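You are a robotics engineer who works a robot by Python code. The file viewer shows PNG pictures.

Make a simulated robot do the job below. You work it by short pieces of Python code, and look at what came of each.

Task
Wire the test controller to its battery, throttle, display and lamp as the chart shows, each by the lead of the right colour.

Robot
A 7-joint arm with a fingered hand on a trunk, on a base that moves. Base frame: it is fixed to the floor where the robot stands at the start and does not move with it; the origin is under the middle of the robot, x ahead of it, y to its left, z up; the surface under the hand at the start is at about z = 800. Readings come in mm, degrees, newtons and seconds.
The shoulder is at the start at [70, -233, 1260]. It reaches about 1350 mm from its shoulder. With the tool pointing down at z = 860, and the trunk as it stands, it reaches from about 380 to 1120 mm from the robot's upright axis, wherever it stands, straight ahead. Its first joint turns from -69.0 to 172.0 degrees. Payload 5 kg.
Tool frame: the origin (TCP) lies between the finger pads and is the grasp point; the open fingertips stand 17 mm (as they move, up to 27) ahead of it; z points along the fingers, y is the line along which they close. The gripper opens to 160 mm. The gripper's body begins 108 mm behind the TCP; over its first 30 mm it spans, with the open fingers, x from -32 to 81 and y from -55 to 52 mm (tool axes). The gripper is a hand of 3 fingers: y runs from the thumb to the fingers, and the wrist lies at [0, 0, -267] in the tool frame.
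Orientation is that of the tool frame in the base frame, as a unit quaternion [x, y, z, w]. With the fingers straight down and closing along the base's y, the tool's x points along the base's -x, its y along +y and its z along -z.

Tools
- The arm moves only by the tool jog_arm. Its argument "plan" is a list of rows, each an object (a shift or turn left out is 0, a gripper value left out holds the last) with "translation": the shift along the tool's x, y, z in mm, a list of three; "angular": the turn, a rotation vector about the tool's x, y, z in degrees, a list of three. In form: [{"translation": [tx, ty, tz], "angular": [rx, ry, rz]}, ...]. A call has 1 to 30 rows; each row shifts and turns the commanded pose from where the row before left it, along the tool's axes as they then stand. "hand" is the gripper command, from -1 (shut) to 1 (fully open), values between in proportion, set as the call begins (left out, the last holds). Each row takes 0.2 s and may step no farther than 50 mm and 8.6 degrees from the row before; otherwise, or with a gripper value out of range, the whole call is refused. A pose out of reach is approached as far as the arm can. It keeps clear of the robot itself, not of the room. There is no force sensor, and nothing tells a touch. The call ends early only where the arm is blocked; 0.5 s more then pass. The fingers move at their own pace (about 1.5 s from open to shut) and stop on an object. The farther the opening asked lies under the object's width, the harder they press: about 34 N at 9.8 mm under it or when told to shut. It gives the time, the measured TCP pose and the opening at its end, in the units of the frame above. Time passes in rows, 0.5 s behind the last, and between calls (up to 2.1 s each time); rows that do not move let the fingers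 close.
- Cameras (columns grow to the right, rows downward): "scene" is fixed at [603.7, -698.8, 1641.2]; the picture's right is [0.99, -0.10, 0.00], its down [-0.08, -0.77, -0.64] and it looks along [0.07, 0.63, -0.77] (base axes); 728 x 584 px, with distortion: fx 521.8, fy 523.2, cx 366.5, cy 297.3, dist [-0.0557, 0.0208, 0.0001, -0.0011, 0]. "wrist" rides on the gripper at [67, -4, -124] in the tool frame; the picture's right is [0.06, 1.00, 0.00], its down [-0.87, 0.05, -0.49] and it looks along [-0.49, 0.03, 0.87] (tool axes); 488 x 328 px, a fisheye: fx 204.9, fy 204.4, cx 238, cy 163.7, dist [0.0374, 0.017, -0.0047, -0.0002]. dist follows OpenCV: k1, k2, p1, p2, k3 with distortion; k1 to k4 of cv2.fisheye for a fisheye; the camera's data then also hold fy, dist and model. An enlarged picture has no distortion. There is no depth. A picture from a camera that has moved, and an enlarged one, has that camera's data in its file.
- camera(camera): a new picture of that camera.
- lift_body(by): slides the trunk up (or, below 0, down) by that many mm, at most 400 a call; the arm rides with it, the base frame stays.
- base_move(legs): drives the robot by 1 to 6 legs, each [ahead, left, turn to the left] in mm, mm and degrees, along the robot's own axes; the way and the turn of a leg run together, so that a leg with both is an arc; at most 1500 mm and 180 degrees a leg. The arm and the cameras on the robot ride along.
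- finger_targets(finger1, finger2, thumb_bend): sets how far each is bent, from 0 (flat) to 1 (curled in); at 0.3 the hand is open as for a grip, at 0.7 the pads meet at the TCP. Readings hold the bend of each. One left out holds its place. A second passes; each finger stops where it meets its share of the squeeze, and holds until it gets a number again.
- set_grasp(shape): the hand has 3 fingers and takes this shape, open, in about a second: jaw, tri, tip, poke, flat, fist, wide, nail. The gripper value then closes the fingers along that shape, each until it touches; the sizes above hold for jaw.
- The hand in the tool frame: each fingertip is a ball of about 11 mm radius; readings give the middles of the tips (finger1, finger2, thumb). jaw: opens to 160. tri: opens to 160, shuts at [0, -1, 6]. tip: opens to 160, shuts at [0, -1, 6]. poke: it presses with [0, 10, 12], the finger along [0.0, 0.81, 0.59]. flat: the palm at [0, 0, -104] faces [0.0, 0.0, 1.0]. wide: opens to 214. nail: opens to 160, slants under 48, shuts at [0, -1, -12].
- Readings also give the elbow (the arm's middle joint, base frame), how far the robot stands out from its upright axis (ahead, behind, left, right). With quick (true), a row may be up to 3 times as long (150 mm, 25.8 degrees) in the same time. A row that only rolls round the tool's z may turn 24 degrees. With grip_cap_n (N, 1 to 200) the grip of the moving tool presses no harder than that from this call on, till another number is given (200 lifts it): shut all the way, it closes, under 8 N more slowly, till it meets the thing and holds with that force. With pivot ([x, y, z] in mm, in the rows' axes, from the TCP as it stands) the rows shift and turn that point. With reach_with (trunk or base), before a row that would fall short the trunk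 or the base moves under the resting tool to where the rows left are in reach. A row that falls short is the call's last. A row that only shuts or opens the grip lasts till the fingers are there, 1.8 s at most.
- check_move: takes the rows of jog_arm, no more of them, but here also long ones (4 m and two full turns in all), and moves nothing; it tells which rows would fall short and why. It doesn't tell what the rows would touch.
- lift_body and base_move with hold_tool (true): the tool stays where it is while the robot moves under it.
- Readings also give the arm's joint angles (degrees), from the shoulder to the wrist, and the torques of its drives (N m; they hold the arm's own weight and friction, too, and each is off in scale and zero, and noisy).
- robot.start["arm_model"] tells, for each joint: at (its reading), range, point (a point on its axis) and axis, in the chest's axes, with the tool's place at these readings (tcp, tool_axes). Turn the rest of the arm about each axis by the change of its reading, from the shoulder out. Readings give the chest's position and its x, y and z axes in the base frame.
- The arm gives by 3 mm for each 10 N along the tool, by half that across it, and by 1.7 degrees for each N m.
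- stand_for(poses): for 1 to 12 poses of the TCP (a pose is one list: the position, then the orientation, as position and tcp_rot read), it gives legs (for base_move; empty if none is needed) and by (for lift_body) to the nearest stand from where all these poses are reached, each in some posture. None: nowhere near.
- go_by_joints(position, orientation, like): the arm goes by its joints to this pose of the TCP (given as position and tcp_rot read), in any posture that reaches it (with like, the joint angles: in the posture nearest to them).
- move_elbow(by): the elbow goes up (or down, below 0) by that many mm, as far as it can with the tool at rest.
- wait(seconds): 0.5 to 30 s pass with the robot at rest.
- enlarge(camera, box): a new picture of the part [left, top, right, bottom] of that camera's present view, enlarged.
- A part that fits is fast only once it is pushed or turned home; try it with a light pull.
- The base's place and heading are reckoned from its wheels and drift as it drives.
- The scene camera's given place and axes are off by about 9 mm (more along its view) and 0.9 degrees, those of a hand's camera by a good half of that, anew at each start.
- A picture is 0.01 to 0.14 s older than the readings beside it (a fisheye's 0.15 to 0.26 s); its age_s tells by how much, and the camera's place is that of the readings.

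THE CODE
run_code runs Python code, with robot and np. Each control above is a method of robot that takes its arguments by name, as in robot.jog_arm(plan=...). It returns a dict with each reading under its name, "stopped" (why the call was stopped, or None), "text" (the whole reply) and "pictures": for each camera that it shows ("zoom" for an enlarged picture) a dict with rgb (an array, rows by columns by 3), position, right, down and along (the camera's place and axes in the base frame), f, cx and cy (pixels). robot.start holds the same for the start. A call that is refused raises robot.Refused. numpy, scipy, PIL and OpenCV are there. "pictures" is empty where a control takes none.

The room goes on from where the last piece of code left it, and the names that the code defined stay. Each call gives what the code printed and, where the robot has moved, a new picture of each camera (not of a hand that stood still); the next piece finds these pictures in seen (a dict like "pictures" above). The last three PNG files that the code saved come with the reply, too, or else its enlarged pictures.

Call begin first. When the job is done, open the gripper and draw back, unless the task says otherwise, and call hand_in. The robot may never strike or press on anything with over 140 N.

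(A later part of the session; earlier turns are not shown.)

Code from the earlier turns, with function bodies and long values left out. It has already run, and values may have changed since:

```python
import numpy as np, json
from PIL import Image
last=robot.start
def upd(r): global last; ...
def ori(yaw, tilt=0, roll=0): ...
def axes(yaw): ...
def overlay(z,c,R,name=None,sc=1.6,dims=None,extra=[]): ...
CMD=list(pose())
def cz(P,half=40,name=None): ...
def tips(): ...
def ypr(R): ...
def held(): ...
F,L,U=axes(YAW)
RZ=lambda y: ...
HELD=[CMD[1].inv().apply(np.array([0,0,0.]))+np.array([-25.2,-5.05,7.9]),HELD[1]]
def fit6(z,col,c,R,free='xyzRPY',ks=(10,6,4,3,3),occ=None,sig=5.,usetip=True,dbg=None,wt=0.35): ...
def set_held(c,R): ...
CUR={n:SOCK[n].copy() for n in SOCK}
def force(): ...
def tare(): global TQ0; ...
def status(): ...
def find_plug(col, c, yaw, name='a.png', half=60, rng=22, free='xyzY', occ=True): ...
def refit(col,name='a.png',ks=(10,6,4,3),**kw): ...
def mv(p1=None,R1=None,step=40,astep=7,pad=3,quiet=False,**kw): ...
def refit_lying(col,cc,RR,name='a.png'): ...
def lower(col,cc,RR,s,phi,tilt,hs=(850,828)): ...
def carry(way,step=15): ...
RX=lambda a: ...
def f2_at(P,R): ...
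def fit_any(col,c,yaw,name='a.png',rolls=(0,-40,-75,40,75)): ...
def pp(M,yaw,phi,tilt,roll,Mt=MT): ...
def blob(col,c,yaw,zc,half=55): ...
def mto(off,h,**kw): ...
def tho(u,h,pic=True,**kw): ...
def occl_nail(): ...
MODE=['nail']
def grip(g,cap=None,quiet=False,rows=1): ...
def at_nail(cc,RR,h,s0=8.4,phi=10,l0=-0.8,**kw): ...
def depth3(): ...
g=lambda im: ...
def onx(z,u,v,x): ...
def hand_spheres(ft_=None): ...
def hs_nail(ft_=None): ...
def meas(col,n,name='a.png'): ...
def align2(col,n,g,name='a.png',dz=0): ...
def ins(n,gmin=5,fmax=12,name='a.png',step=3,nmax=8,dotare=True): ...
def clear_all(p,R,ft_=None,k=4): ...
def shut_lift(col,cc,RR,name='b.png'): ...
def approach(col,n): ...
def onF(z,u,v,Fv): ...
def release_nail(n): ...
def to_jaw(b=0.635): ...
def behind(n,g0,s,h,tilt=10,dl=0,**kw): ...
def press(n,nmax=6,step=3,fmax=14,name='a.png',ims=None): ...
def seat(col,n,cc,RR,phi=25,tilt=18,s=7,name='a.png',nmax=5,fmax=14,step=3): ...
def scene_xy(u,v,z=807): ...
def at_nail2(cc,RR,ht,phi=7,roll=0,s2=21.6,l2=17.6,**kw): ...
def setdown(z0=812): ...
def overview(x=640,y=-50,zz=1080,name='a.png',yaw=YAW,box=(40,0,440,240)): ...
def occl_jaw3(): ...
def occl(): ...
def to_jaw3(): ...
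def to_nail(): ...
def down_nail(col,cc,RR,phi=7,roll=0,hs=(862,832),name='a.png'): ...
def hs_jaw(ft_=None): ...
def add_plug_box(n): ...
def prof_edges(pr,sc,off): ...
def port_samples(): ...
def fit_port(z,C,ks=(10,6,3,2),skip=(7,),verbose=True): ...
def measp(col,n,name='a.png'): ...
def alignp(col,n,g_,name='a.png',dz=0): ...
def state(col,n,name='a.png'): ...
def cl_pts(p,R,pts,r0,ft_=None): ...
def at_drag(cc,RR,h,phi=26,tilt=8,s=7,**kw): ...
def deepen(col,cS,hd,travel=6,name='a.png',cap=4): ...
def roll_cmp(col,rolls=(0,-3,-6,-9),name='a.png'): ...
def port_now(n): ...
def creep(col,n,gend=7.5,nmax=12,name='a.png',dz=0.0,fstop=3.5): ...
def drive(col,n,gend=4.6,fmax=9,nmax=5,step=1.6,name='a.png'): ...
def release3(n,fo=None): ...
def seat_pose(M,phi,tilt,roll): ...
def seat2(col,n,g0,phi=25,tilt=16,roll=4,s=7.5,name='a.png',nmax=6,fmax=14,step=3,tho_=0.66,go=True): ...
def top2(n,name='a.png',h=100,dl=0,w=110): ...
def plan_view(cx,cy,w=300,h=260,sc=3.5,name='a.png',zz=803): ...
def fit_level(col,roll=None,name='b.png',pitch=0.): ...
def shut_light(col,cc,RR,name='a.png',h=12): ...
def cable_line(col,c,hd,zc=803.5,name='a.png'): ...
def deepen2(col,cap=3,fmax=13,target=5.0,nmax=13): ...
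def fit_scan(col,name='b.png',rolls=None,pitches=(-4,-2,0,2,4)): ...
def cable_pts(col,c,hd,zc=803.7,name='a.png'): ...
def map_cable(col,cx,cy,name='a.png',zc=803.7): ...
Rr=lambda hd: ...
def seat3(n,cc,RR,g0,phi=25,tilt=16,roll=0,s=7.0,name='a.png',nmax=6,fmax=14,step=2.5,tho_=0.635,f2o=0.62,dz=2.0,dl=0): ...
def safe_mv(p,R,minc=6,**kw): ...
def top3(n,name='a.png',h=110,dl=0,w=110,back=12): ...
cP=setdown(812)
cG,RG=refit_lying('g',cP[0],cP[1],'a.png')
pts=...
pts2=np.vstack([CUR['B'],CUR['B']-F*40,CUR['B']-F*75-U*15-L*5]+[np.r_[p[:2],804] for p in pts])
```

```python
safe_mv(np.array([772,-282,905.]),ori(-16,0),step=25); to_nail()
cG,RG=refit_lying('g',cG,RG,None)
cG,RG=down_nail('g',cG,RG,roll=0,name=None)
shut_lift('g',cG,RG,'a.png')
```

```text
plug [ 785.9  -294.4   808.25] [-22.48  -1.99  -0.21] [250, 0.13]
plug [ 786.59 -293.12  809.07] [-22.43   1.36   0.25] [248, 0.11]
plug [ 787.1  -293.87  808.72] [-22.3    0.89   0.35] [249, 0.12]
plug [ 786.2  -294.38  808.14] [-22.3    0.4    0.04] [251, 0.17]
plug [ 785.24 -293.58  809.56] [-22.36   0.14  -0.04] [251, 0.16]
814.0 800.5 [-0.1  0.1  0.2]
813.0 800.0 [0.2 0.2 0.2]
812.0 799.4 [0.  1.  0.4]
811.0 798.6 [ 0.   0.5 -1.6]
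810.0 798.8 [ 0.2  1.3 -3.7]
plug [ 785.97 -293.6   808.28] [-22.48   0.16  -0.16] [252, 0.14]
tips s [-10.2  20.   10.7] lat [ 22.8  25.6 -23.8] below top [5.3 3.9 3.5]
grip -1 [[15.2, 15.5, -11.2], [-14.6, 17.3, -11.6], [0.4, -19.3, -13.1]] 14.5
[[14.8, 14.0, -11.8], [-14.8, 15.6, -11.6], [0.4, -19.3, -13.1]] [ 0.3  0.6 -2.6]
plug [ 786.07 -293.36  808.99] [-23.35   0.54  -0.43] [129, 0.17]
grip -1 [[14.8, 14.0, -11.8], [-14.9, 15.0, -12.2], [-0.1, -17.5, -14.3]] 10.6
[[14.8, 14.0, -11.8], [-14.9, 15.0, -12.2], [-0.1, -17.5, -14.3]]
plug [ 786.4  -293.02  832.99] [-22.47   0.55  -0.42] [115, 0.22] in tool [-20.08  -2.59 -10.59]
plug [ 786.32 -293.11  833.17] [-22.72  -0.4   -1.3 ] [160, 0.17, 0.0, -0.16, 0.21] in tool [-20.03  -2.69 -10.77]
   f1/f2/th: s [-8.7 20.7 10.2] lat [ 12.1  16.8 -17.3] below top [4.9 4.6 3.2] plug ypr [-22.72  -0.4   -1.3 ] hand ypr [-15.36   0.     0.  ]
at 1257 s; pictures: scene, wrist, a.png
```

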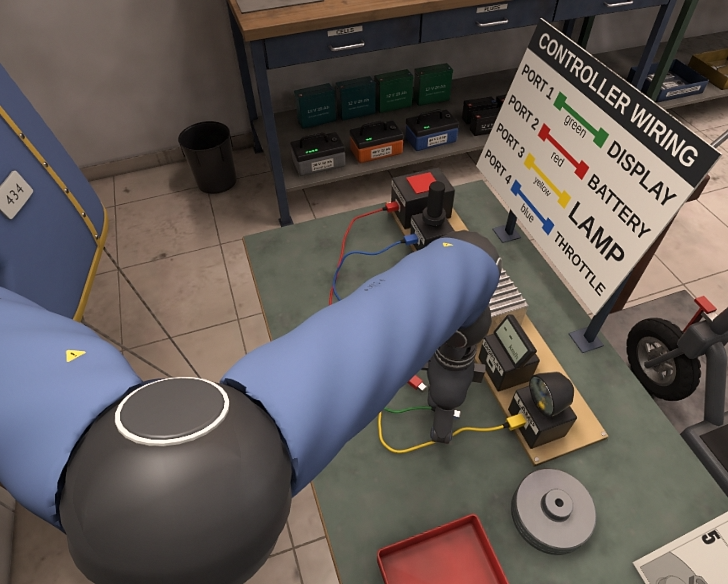

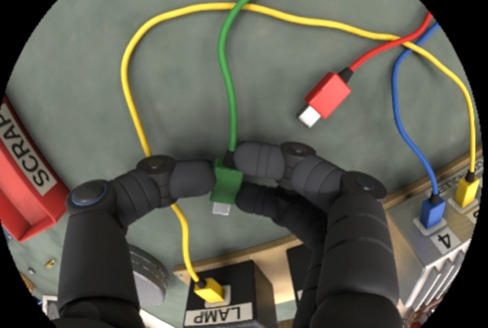

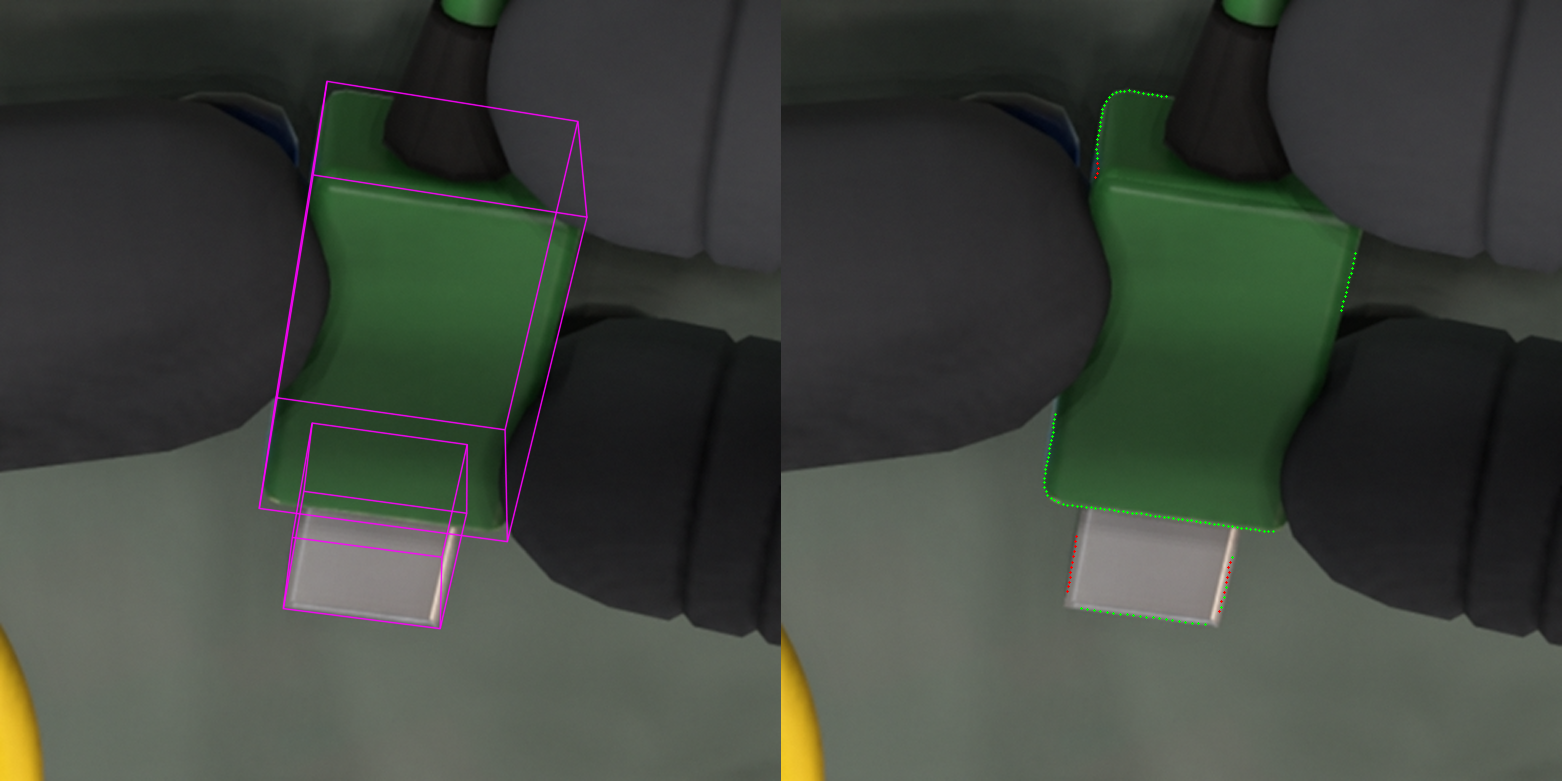

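```python
Rt=RZ(-12)*HELD[1].inv(); p=np.array([812,-252,809.])-Rt.apply(HELD[0]); print(clear_all(p,Rt))
carry([((812,-252,832),-12)],step=10)
plan_view(760,-240,w=260,h=200,sc=3.5,name='b.png')
```

```text
[(37.6, 17, 5), (40.8, 15, 9), (41.7, 18, 5), (42.3, 16, 5)]
at [ 812. -252.  832.] [105.4, 36.2, -123.7, 98.2, -63.0, 9.3, 65.1] err [ 2.37  3.85 -0.07] [[-14.9, 15.0, -12.2], [-0.1, -17.5, -14.3]]
at 1261 s; pictures: scene, wrist, b.png
```

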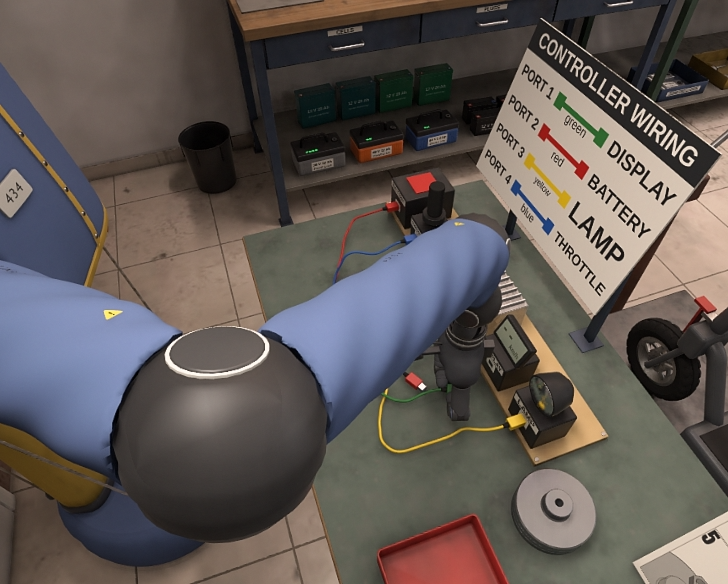

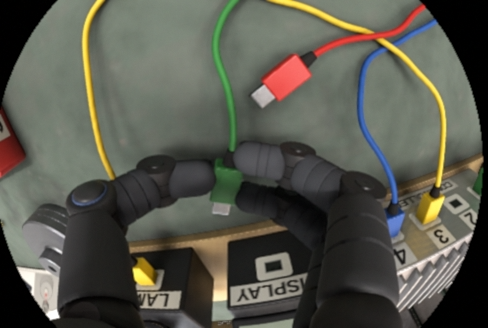

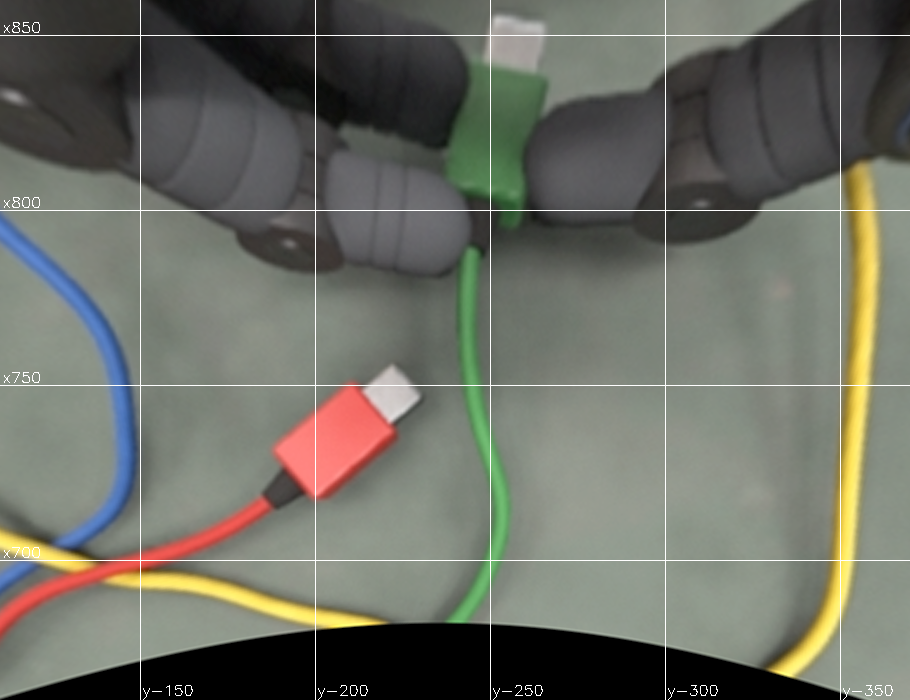

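```python
cP=setdown(812)
mv(CMD[0]+[-10,0,25],quiet=True)
cG,RG=refit_lying('g',cP[0],cP[1],'b.png')
safe_mv(np.array([735,-215,910.]),ori(-43,0),step=25); to_jaw3()
cR,RRr=find_plug('r',np.array([734,-208,807.]),-49,'a.png')
```

```text
at [ 812. -252.  812.] [103.7, 36.0, -123.7, 97.5, -62.1, 8.4, 64.8] err [1.87 5.15 0.23] [[-14.9, 15.0, -12.2], [-0.1, -17.5, -14.3]]
[ 812. -252.  807.] [ 1.3  1.4 -5.5]
grip -0.6 [[15.1, 23.1, -13.4], [-14.9, 23.7, -12.8], [-0.3, -23.1, -15.2]] 30.2
plug [ 812.19 -250.88  807.69] [-8.    1.67  0.06] [248, 0.17]
coarse [ 743.17 -220.36  806.7 ] -49.0 29.3 19.1
plug [ 743.25 -220.53  806.7 ] -49.0 [253, 0.43] | free [ 742.46 -219.66  809.96] [-49.06   0.     0.  ] [253, 0.15]
at 1280 s; pictures: scene, wrist, b.png, a.png
```

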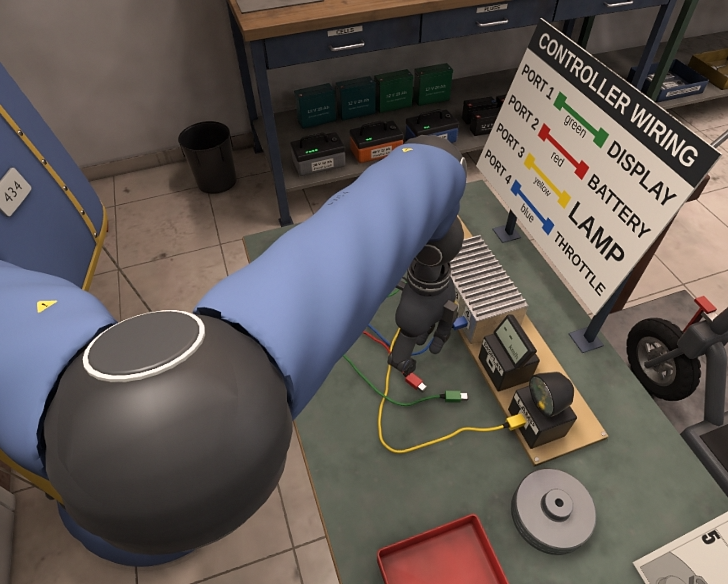

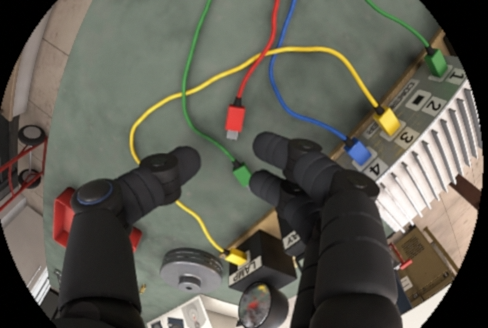

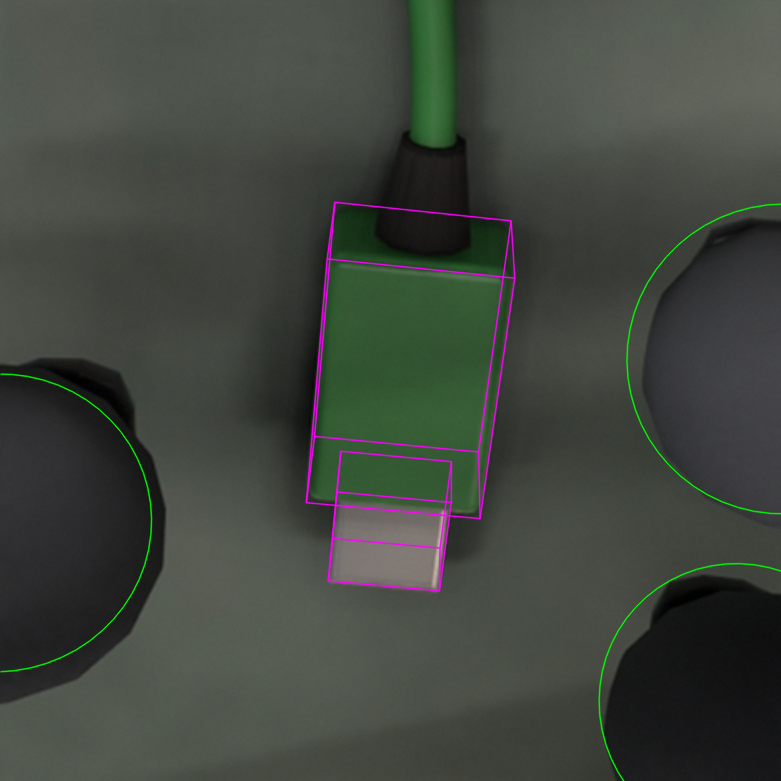

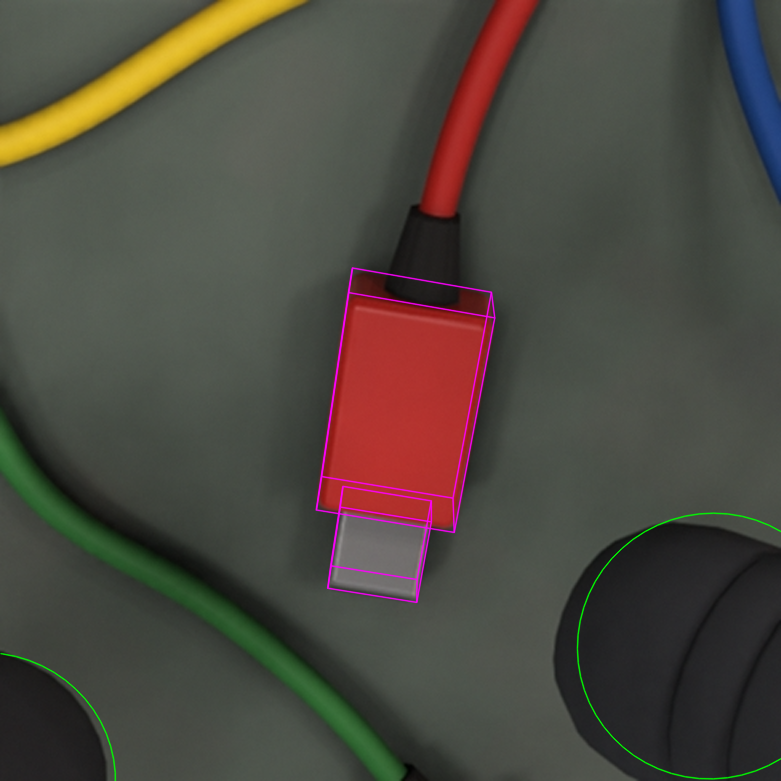

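```python
def down2(col,cc,RR,hs=(862,832),name='a.png',**kw):
    d=0 if MODE[0]=='nail' else 3
    for h in hs:
        at_nail2(cc,RR,h,step=12 if h<840 else 25,astep=6,**kw); cc,RR=refit_lying(col,cc,RR,None)
    grip(-0.67,quiet=True)
    at_nail2(cc,RR,820+d,step=5,**kw); cc,RR=refit_lying(col,cc,RR,None)
    at_nail2(cc,RR,815.5+d,step=4,**kw); cc,RR=refit_lying(col,cc,RR,None)
    tare()
    for h in np.arange(814,804,-1.0)+d:
        at_nail2(cc,RR,h,**kw); fo=force()
        print(h,last['position'][2],fo.round(1))
        if fo[2]<-3: break
    mv(CMD[0]+[0,0,0.7],quiet=True)
    cc,RR=refit_lying(col,cc,RR,name)
    t=RR.inv().apply(tips()-cc); print('tips s',(t[:,0]+28).round(1),'lat',t[:,1].round(1),'below top',(6.5-t[:,2]).round(1))
    return cc,RR
cR,RRr=down2('r',cR,RRr,phi=6,roll=3,s2=22.3)
```

```text
plug [ 743.59 -219.93  807.52] [-49.12   5.37   0.09] [249, 0.19]
plug [ 743.32 -219.73  809.36] [-49.17   4.56   0.13] [248, 0.19]
plug [ 742.72 -219.79  808.66] [-49.18   4.04   0.2 ] [248, 0.17]
plug [ 742.95 -219.61  809.13] [-49.22   3.88   0.07] [248, 0.14]
817.0 824.0 [-0.1 -0.1  0.5]
816.0 821.4 [-0.   0.2  0.6]
815.0 821.6 [ 0.5 -0.1 -0.2]
814.0 821.0 [0.6 0.  0.3]
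813.0 820.6 [0.2 0.1 0.1]
812.0 820.0 [-0.3 -0.3 -2.5]
811.0 819.9 [ 0.7 -0.2 -5.1]
plug [ 742.69 -219.56  807.44] [-49.28   4.04  -0.23] [250, 0.13]
tips s [-8.5 21.2 10.8] lat [ 23.3  26.9 -23.5] below top [ 6.1  2.7 -0.4]
at 1294 s; pictures: scene, wrist, a.png
```

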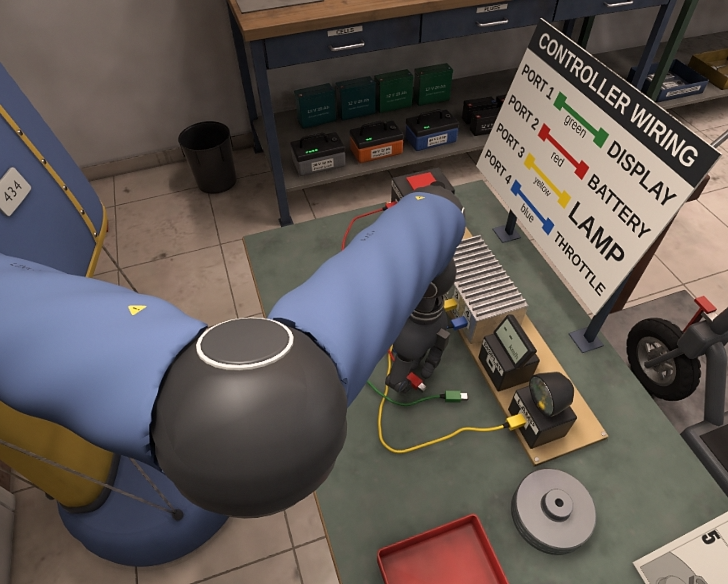

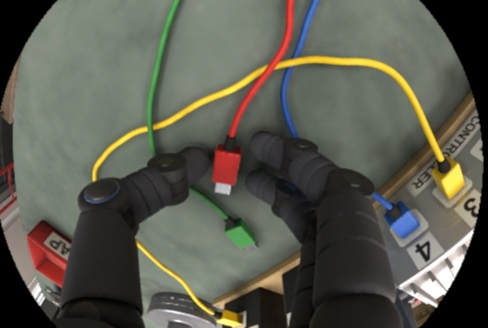

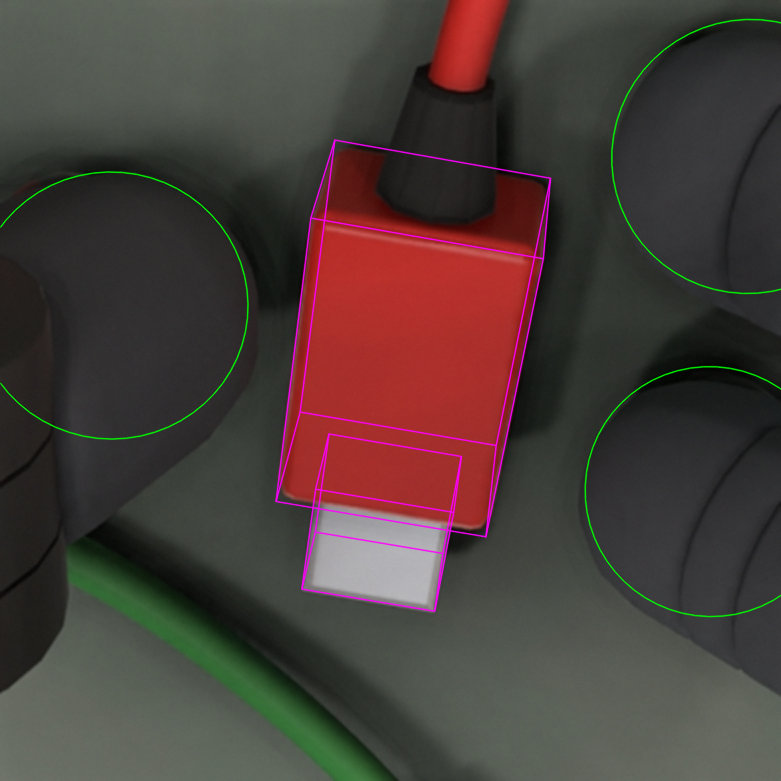

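```python
grip(-1,cap=5); upd(robot.wait(seconds=1)); print(last['fingertips'],force().round(1))
cc2,RR2=refit_lying('r',cR,RRr,'b.png'); set_held(cc2,RR2); depth3()
mv(CMD[0]+[0,0,12],step=5,quiet=True); print(last['fingertips'])
refit('r',None,ks=(15,8,4,3)); fit_scan('r','a.png',pitches=(-2,0,2,4,6))
```

```text
grip -1 [[14.9, 15.4, 6.8], [-15.0, 16.5, 5.8], [0.1, -18.3, 5.3]] 10.8
[[14.9, 15.4, 6.8], [-15.0, 16.5, 5.8], [0.1, -18.3, 5.3]] [-0.9 -0.8 -2.5]
plug [ 743.92 -219.29  807.68] [-51.8    2.38  -0.31] [136, 0.15]
   f1/f2/th: s [-8.6 20.8 10.9] lat [ 12.3  17.8 -18.8] below top [4.6 2.6 0.8] plug ypr [-51.8    2.38  -0.31] hand ypr [-43.23   0.31  -2.98]
[[14.9, 15.4, 6.8], [-15.4, 16.7, 7.4], [0.1, -18.3, 5.3]]
plug [ 743.75 -219.08  819.68] [-51.73   2.38  -0.3 ] [136, 0.23] in tool [-19.07  -1.94  10.88]
plug [ 743.82 -219.37  819.39] [-51.99   1.78  -1.2 ] [180, 0.24, 0.18, 0.11, 0.14] in tool [-19.32  -2.09  11.18]
pitch -2 [0.28, 0.41, 0.6, 0.74, 0.77, 1.04]
pitch 0 [0.35, 0.4, 0.55, 0.71, 0.85, 1.17]
pitch 2 [0.29, 0.47, 0.81, 0.98, 0.89, 1.26]
pitch 4 [0.36, 0.49, 0.73, 1.01, 1.09, 1.21]
pitch 6 [0.38, 0.52, 0.87, 0.93, 1.12, 1.17]
roll 2 pitch -2 [180, 0.28, -0.49, 0.0, 0.16]
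   f1/f2/th: s [-8.2 21.5 11.7] lat [ 12.2  18.  -18.8] below top [2.2 4.  0.3] plug ypr [-51.9   -2.14  -0.99] hand ypr [-43.23   0.31  -2.98]
at 1297 s; pictures: scene, wrist, b.png, a.png
```

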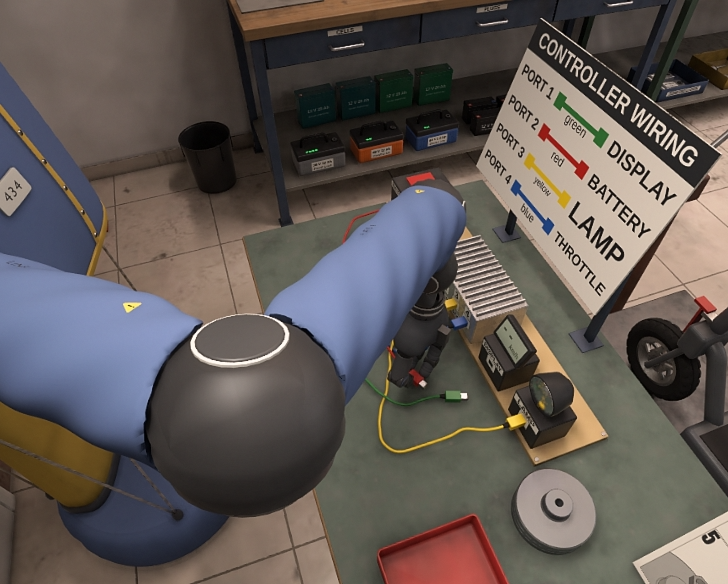

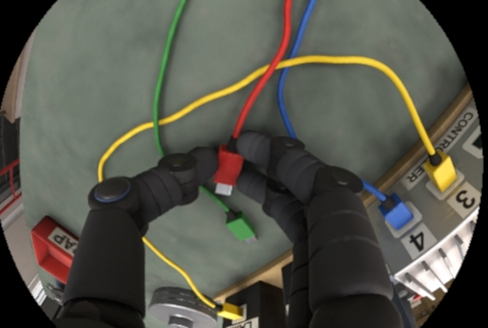

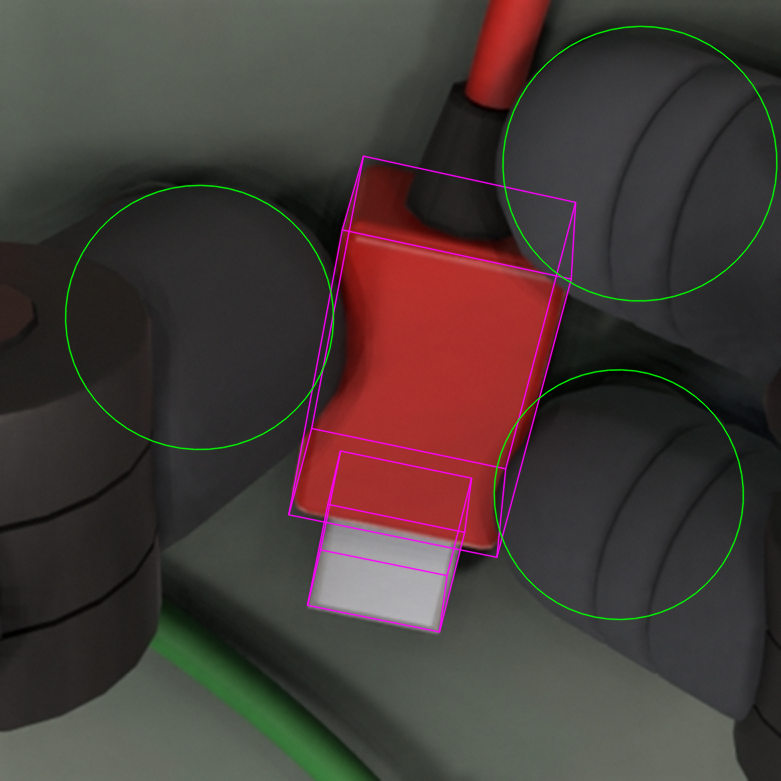

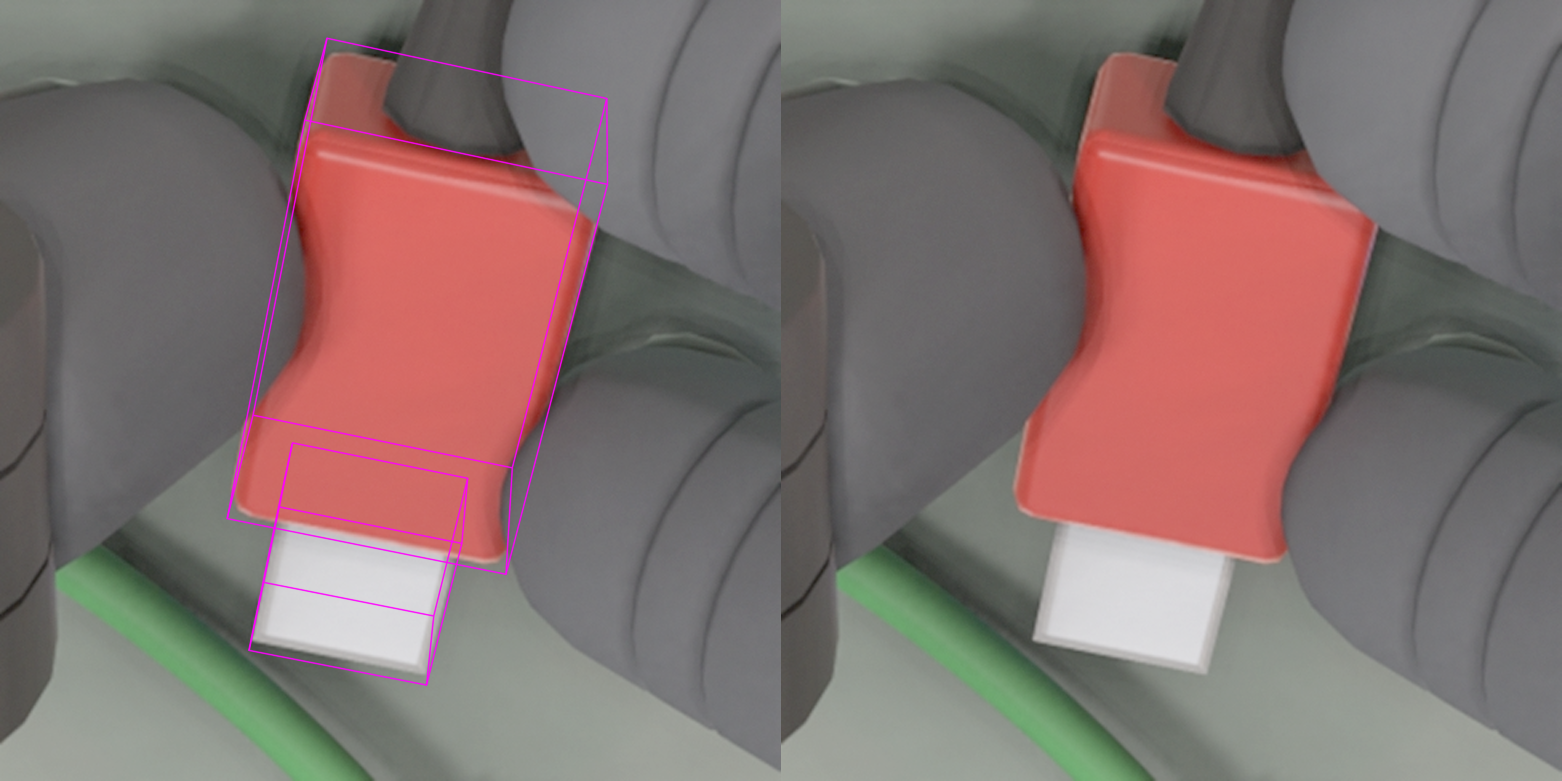

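```python
fit_level('r',roll=2,name='b.png',pitch=1.3)
hd=ypr(RG)[0]; a=axes(hd)[0]; cH,RH=held()
carry([(np.r_[cH[:2],831],RH),(np.r_[(cG-a*40)[:2],831],RZ(-25)*RX(-1))],step=5)
refit('r','a.png'); depth3()
```

```text
2 [181, 0.28, 0.06, 0.12, 0.15] [-19.38  -2.04  11.07] -8.66
roll 2
   f1/f2/th: s [-8.6 21.2 11.1] lat [ 12.2  18.  -18.8] below top [3.5 3.6 0.4] plug ypr [-51.95   1.15  -0.99] hand ypr [-43.23   0.31  -2.98]
at [ 772.57 -245.31  831.  ] [106.5, 35.4, -122.1, 103.7, -68.3, 6.7, 82.2] err [ 1.93  5.   -0.56] [[-15.4, 16.7, 7.4], [0.1, -18.3, 5.3]]
plug [ 772.54 -245.38  831.  ] [-25.31  -0.01  -1.  ] [135, 0.14] in tool [-19.36  -2.1   11.07]
plug [ 772.55 -245.41  830.94] [-25.36   0.15  -1.11] [180, 0.21, 0.05, 0.05, 0.12] in tool [-19.38  -2.13  11.13]
   f1/f2/th: s [-8.7 21.  11.2] lat [ 12.1  18.1 -18.8] below top [3.5 3.5 0.5] plug ypr [-25.36   0.15  -1.11] hand ypr [-16.28  -0.83  -3.16]
at 1301 s; pictures: scene, wrist, b.png, a.png
```

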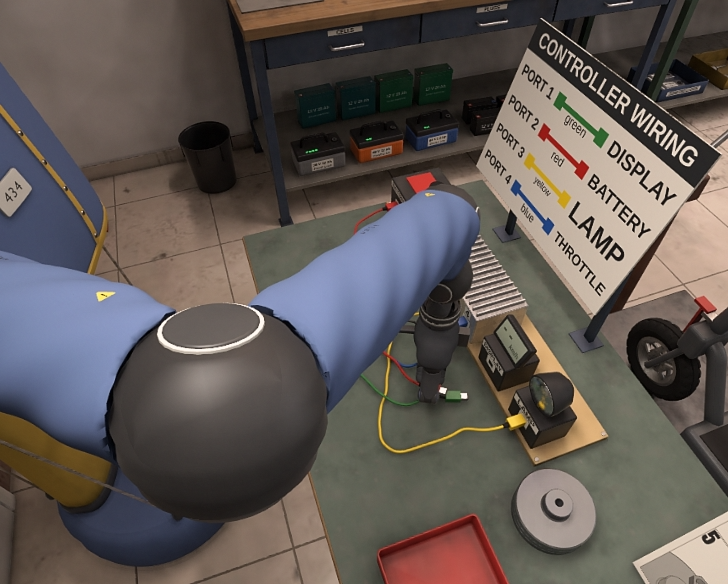

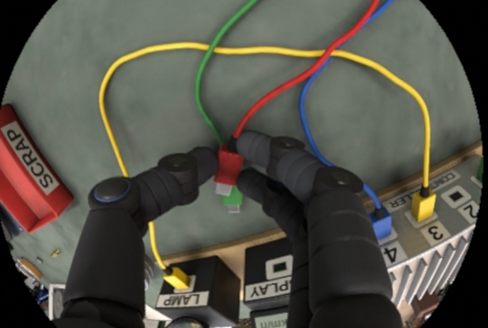

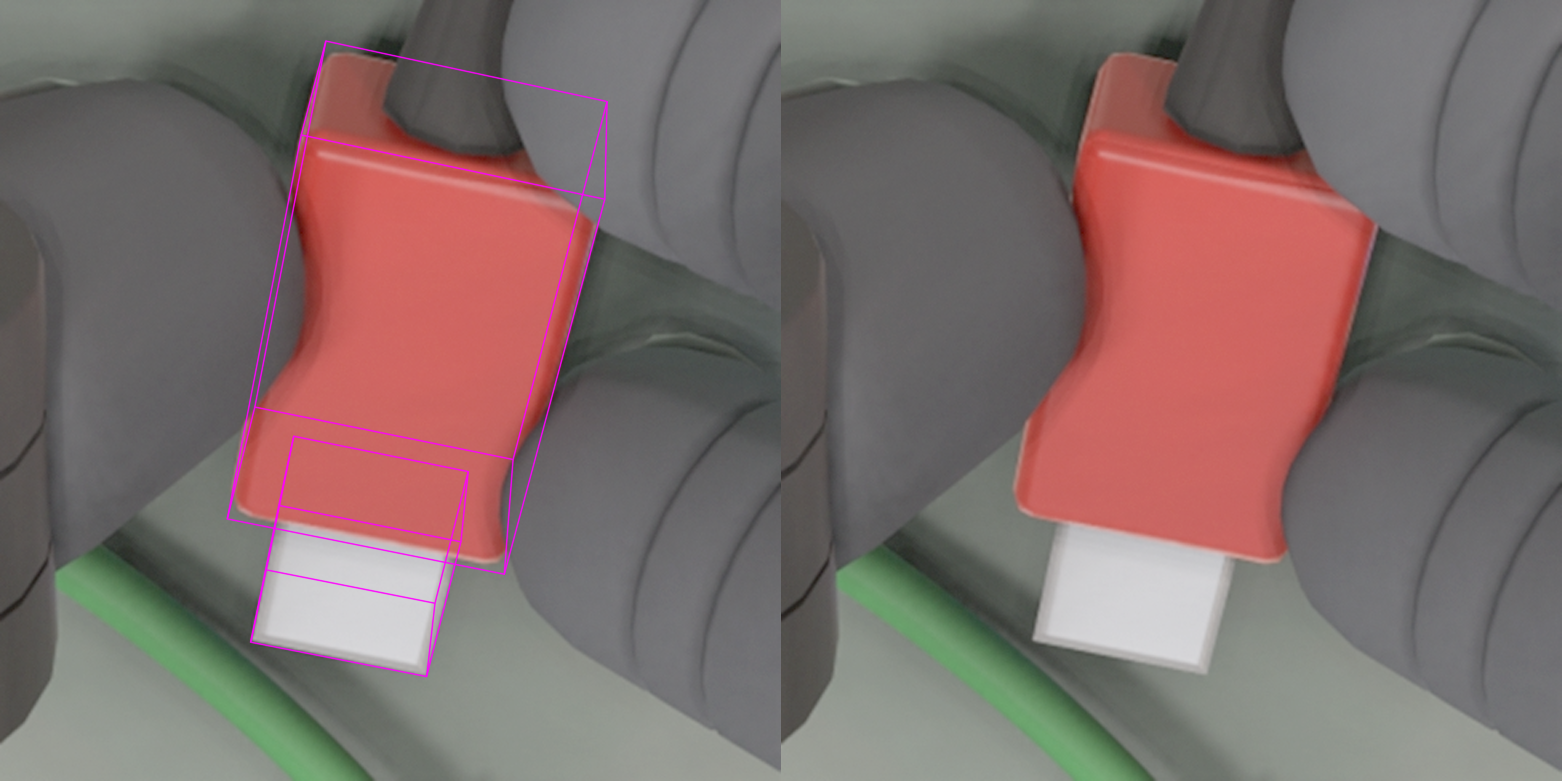

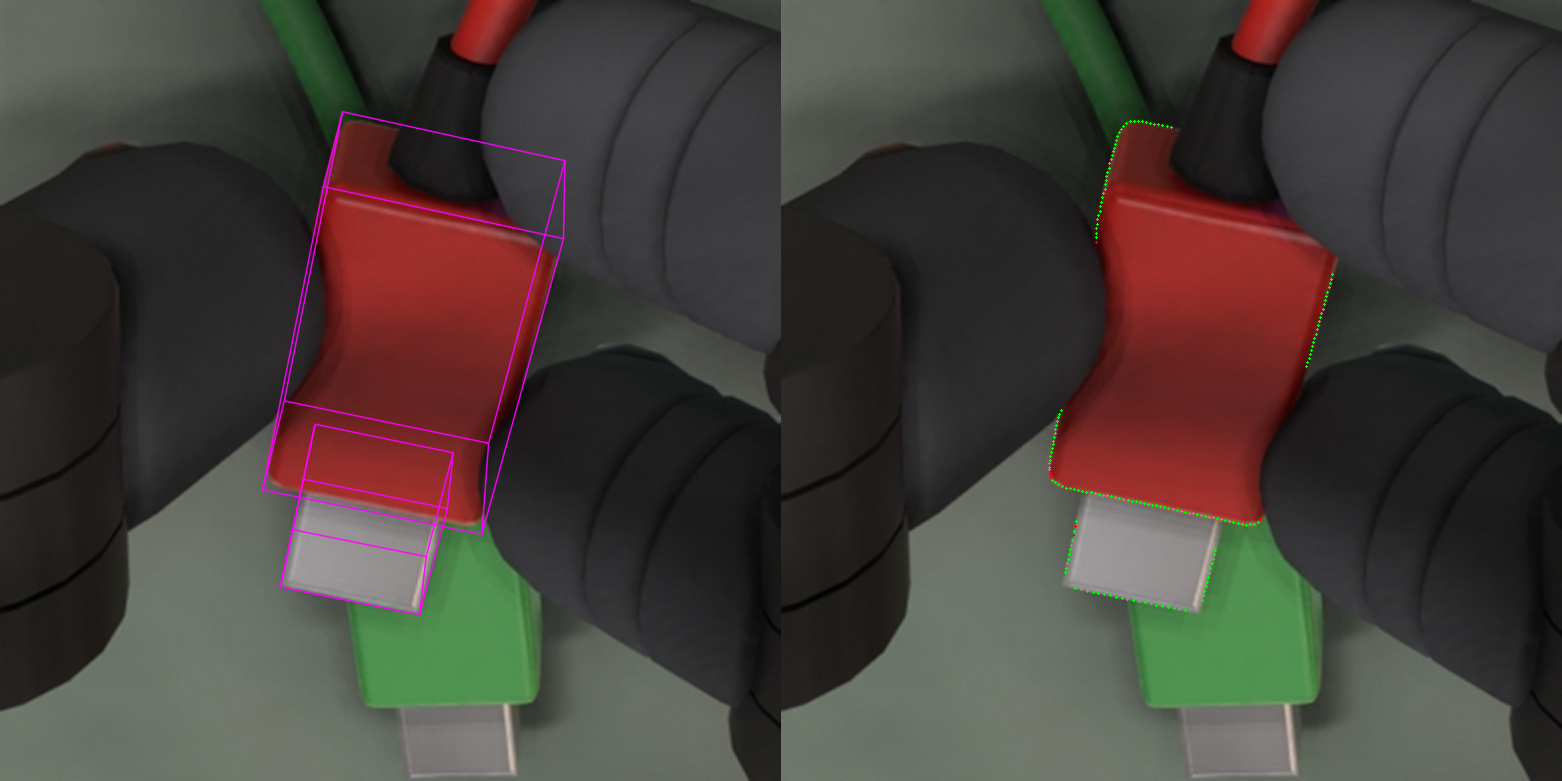

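```python
carry([(np.r_[(cG-a*40)[:2],831],RZ(hd)*RX(-1))],step=5)
cH,RH=held(); z=cz(cG-a*8,40)
oc=list(occl())+[(cH+RH.apply([x,y,0]),r) for x,y,r in [(-6,0,12),(-16,0,12),(3,0,8.5),(9,3,5.5),(9,-3,5.5),(-2,6,6),(-2,-6,6)]]
c2,R2,q=fit6(z,'g',cG,RG,free='xyY',ks=(20,10,5,4),usetip=False,occ=oc); print(c2,ypr(R2),q,cG)
z_=dict(z); z_['rgb']=g(z['rgb']); Image.fromarray(overlay(z_,c2,R2)).save('a.png')
```

```text
at [ 772.57 -245.31  831.  ] [108.1, 35.6, -124.3, 104.9, -66.2, 6.3, 65.3] err [ 2.54  5.96 -0.77] [[-15.0, 16.4, 5.5], [0.1, -18.3, 5.3]]
[ 813.78 -251.98  807.69] [-7.89  1.67  0.06] [141, 0.23] [ 812.19 -250.88  807.69]
at 1303 s; pictures: scene, wrist, a.png
```

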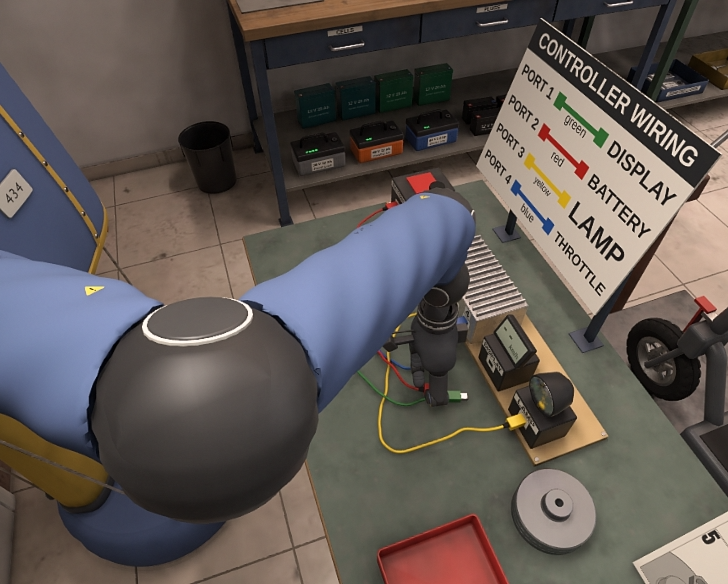

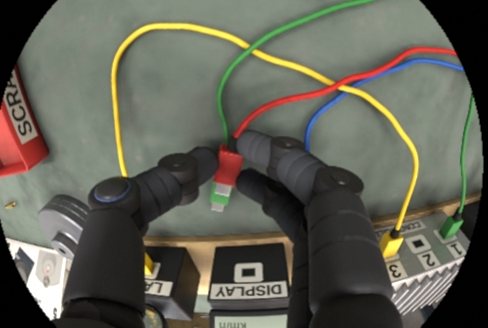

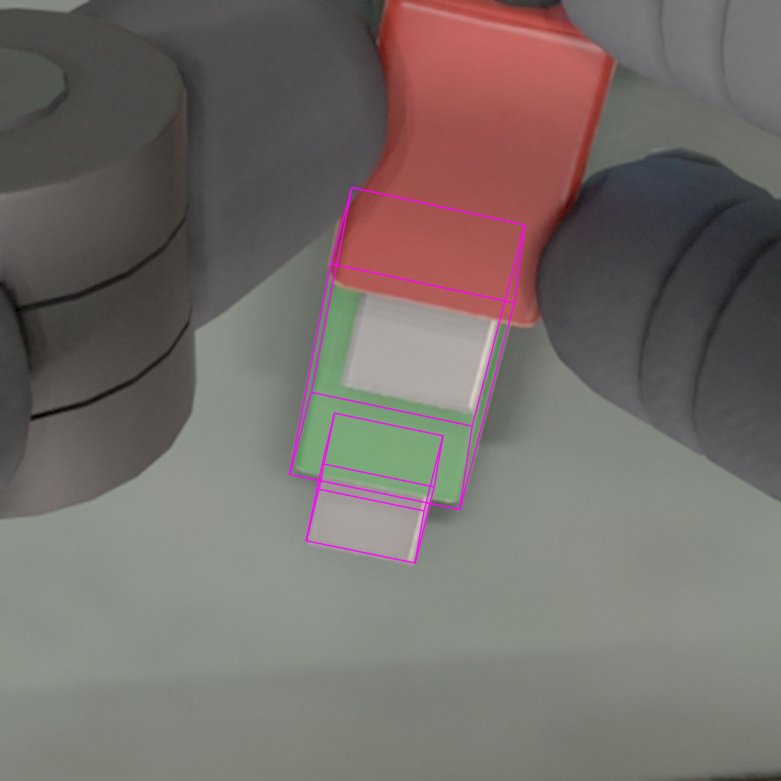

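```python
cG,RG=c2,R2
deepen('r',cG,ypr(RG)[0])
```

```text
at [ 812.29 -251.77  825.5 ] [106.8, 35.5, -124.2, 99.3, -64.1, 7.9, 60.7] err [ 3.09  4.41 -1.84] [[-15.0, 16.4, 5.5], [0.1, -18.3, 5.3]]
grip -1 [[15.0, 14.7, 6.8], [-15.9, 17.0, 6.9], [0.1, -18.3, 5.3]] 10.3
plug [ 812.41 -251.65  824.62] [-8.34 -0.57  1.02] [141, 0.14] in tool [-19.51  -2.01  11.01]
   force [ 0.1 -0.2  0.2] depth [3.1 2.9 0.6] [[15.0, 14.7, 6.8], [-15.9, 17.0, 6.9], [0.1, -18.3, 5.3]]
plug [ 812.42 -251.66  823.63] [-8.34 -0.61  0.97] [141, 0.15] in tool [-19.52  -2.01  11.01]
   force [-0.8  0.1  0.4] depth [3.1 2.9 0.6] [[15.0, 14.7, 6.8], [-15.9, 17.0, 6.9], [0.1, -18.3, 5.3]]
plug [ 812.45 -251.57  822.58] [-8.4  -0.16  0.64] [138, 0.19] in tool [-19.54  -1.93  11.06]
   force [-1.1  0.  -0.4] depth [3.3 2.8 0.8] [[15.0, 14.7, 6.8], [-15.9, 17.0, 6.9], [0.1, -18.3, 5.3]]
plug [ 812.41 -251.56  821.55] [-8.28  0.2   0.53] [138, 0.2] in tool [-19.5   -1.92  11.09]
   force [-0.3  0.2 -0.9] depth [3.5 2.8 0.9] [[15.0, 14.7, 6.8], [-15.9, 17.0, 6.9], [0.1, -18.3, 5.3]]
plug [ 812.4  -251.65  820.78] [-8.17  0.3   0.35] [140, 0.18] in tool [-19.5   -2.01  10.86]
   force [-0.   0.3 -3. ] depth [2.6 3.  1.2] [[15.9, 14.9, 5.7], [-15.9, 17.0, 6.9], [0.1, -18.3, 5.3]]
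plug [ 812.37 -251.5   820.11] [-8.14  0.39  0.38] [141, 0.19] in tool [-19.48  -1.86  10.52]
   force [ 0.  -0.  -4.6] depth [3.  3.3 1.6] [[15.9, 14.9, 5.7], [-15.9, 17.0, 6.9], [0.1, -18.3, 5.3]]
plug [ 812.34 -251.65  819.21] [-8.14  0.52  0.3 ] [140, 0.17] in tool [-19.45  -2.01  10.43]
   force [ 0.8  0.1 -5.9] depth [3.2 3.3 1.7] [[15.9, 14.9, 5.7], [-14.8, 17.3, 6.7], [0.1, -18.3, 5.3]]
plug [ 812.33 -251.6   818.5 ] [-8.18  0.29 -0.21] [142, 0.16] in tool [-19.45  -1.97  10.13]
   force [ 0.7 -0.7 -7.2] depth [3.3 3.4 2.1] [[15.9, 14.9, 5.7], [-14.8, 17.3, 6.7], [0.1, -18.3, 5.3]]
plug [ 812.29 -251.67  818.31] [-7.89  0.44  0.11] [142, 0.16] in tool [-19.42  -2.04   9.32]
   force [ 1.   0.1 -9.7] depth [4.2 4.3 2.9] [[15.9, 14.9, 5.7], [-14.8, 17.3, 6.7], [0.1, -18.3, 5.3]]
plug [ 812.19 -251.6   817.58] [-7.86  0.52  0.13] [141, 0.16] in tool [-19.33  -1.98   9.05]
   force [  1.2  -0.2 -11. ] depth [4.5 4.6 3.2] [[15.9, 14.9, 5.7], [-14.8, 17.3, 6.7], [0.1, -18.3, 5.3]]
grip -1 [[15.2, 15.0, 4.8], [-14.9, 15.8, 5.8], [-0.7, -16.6, 3.8]] 12.0
plug [ 812.15 -250.86  835.58] [-6.92  0.52  0.13] [123, 0.25] in tool [-19.31  -1.23   9.04]
plug [ 812.55 -251.08  835.27] [-7.44 -1.87 -1.28] [164, 0.29, 0.07, -0.11, 0.27] in tool [-19.7   -1.46   9.36]
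   f1/f2/th: s [-9.4 20.5 10.3] lat [ 11.2  17.6 -17.3] below top [3.1 2.9 2.6] plug ypr [-7.44 -1.87 -1.28] hand ypr [ 1.13 -1.38 -0.61]
at 1318 s; pictures: scene, wrist, b.png, a.png
```

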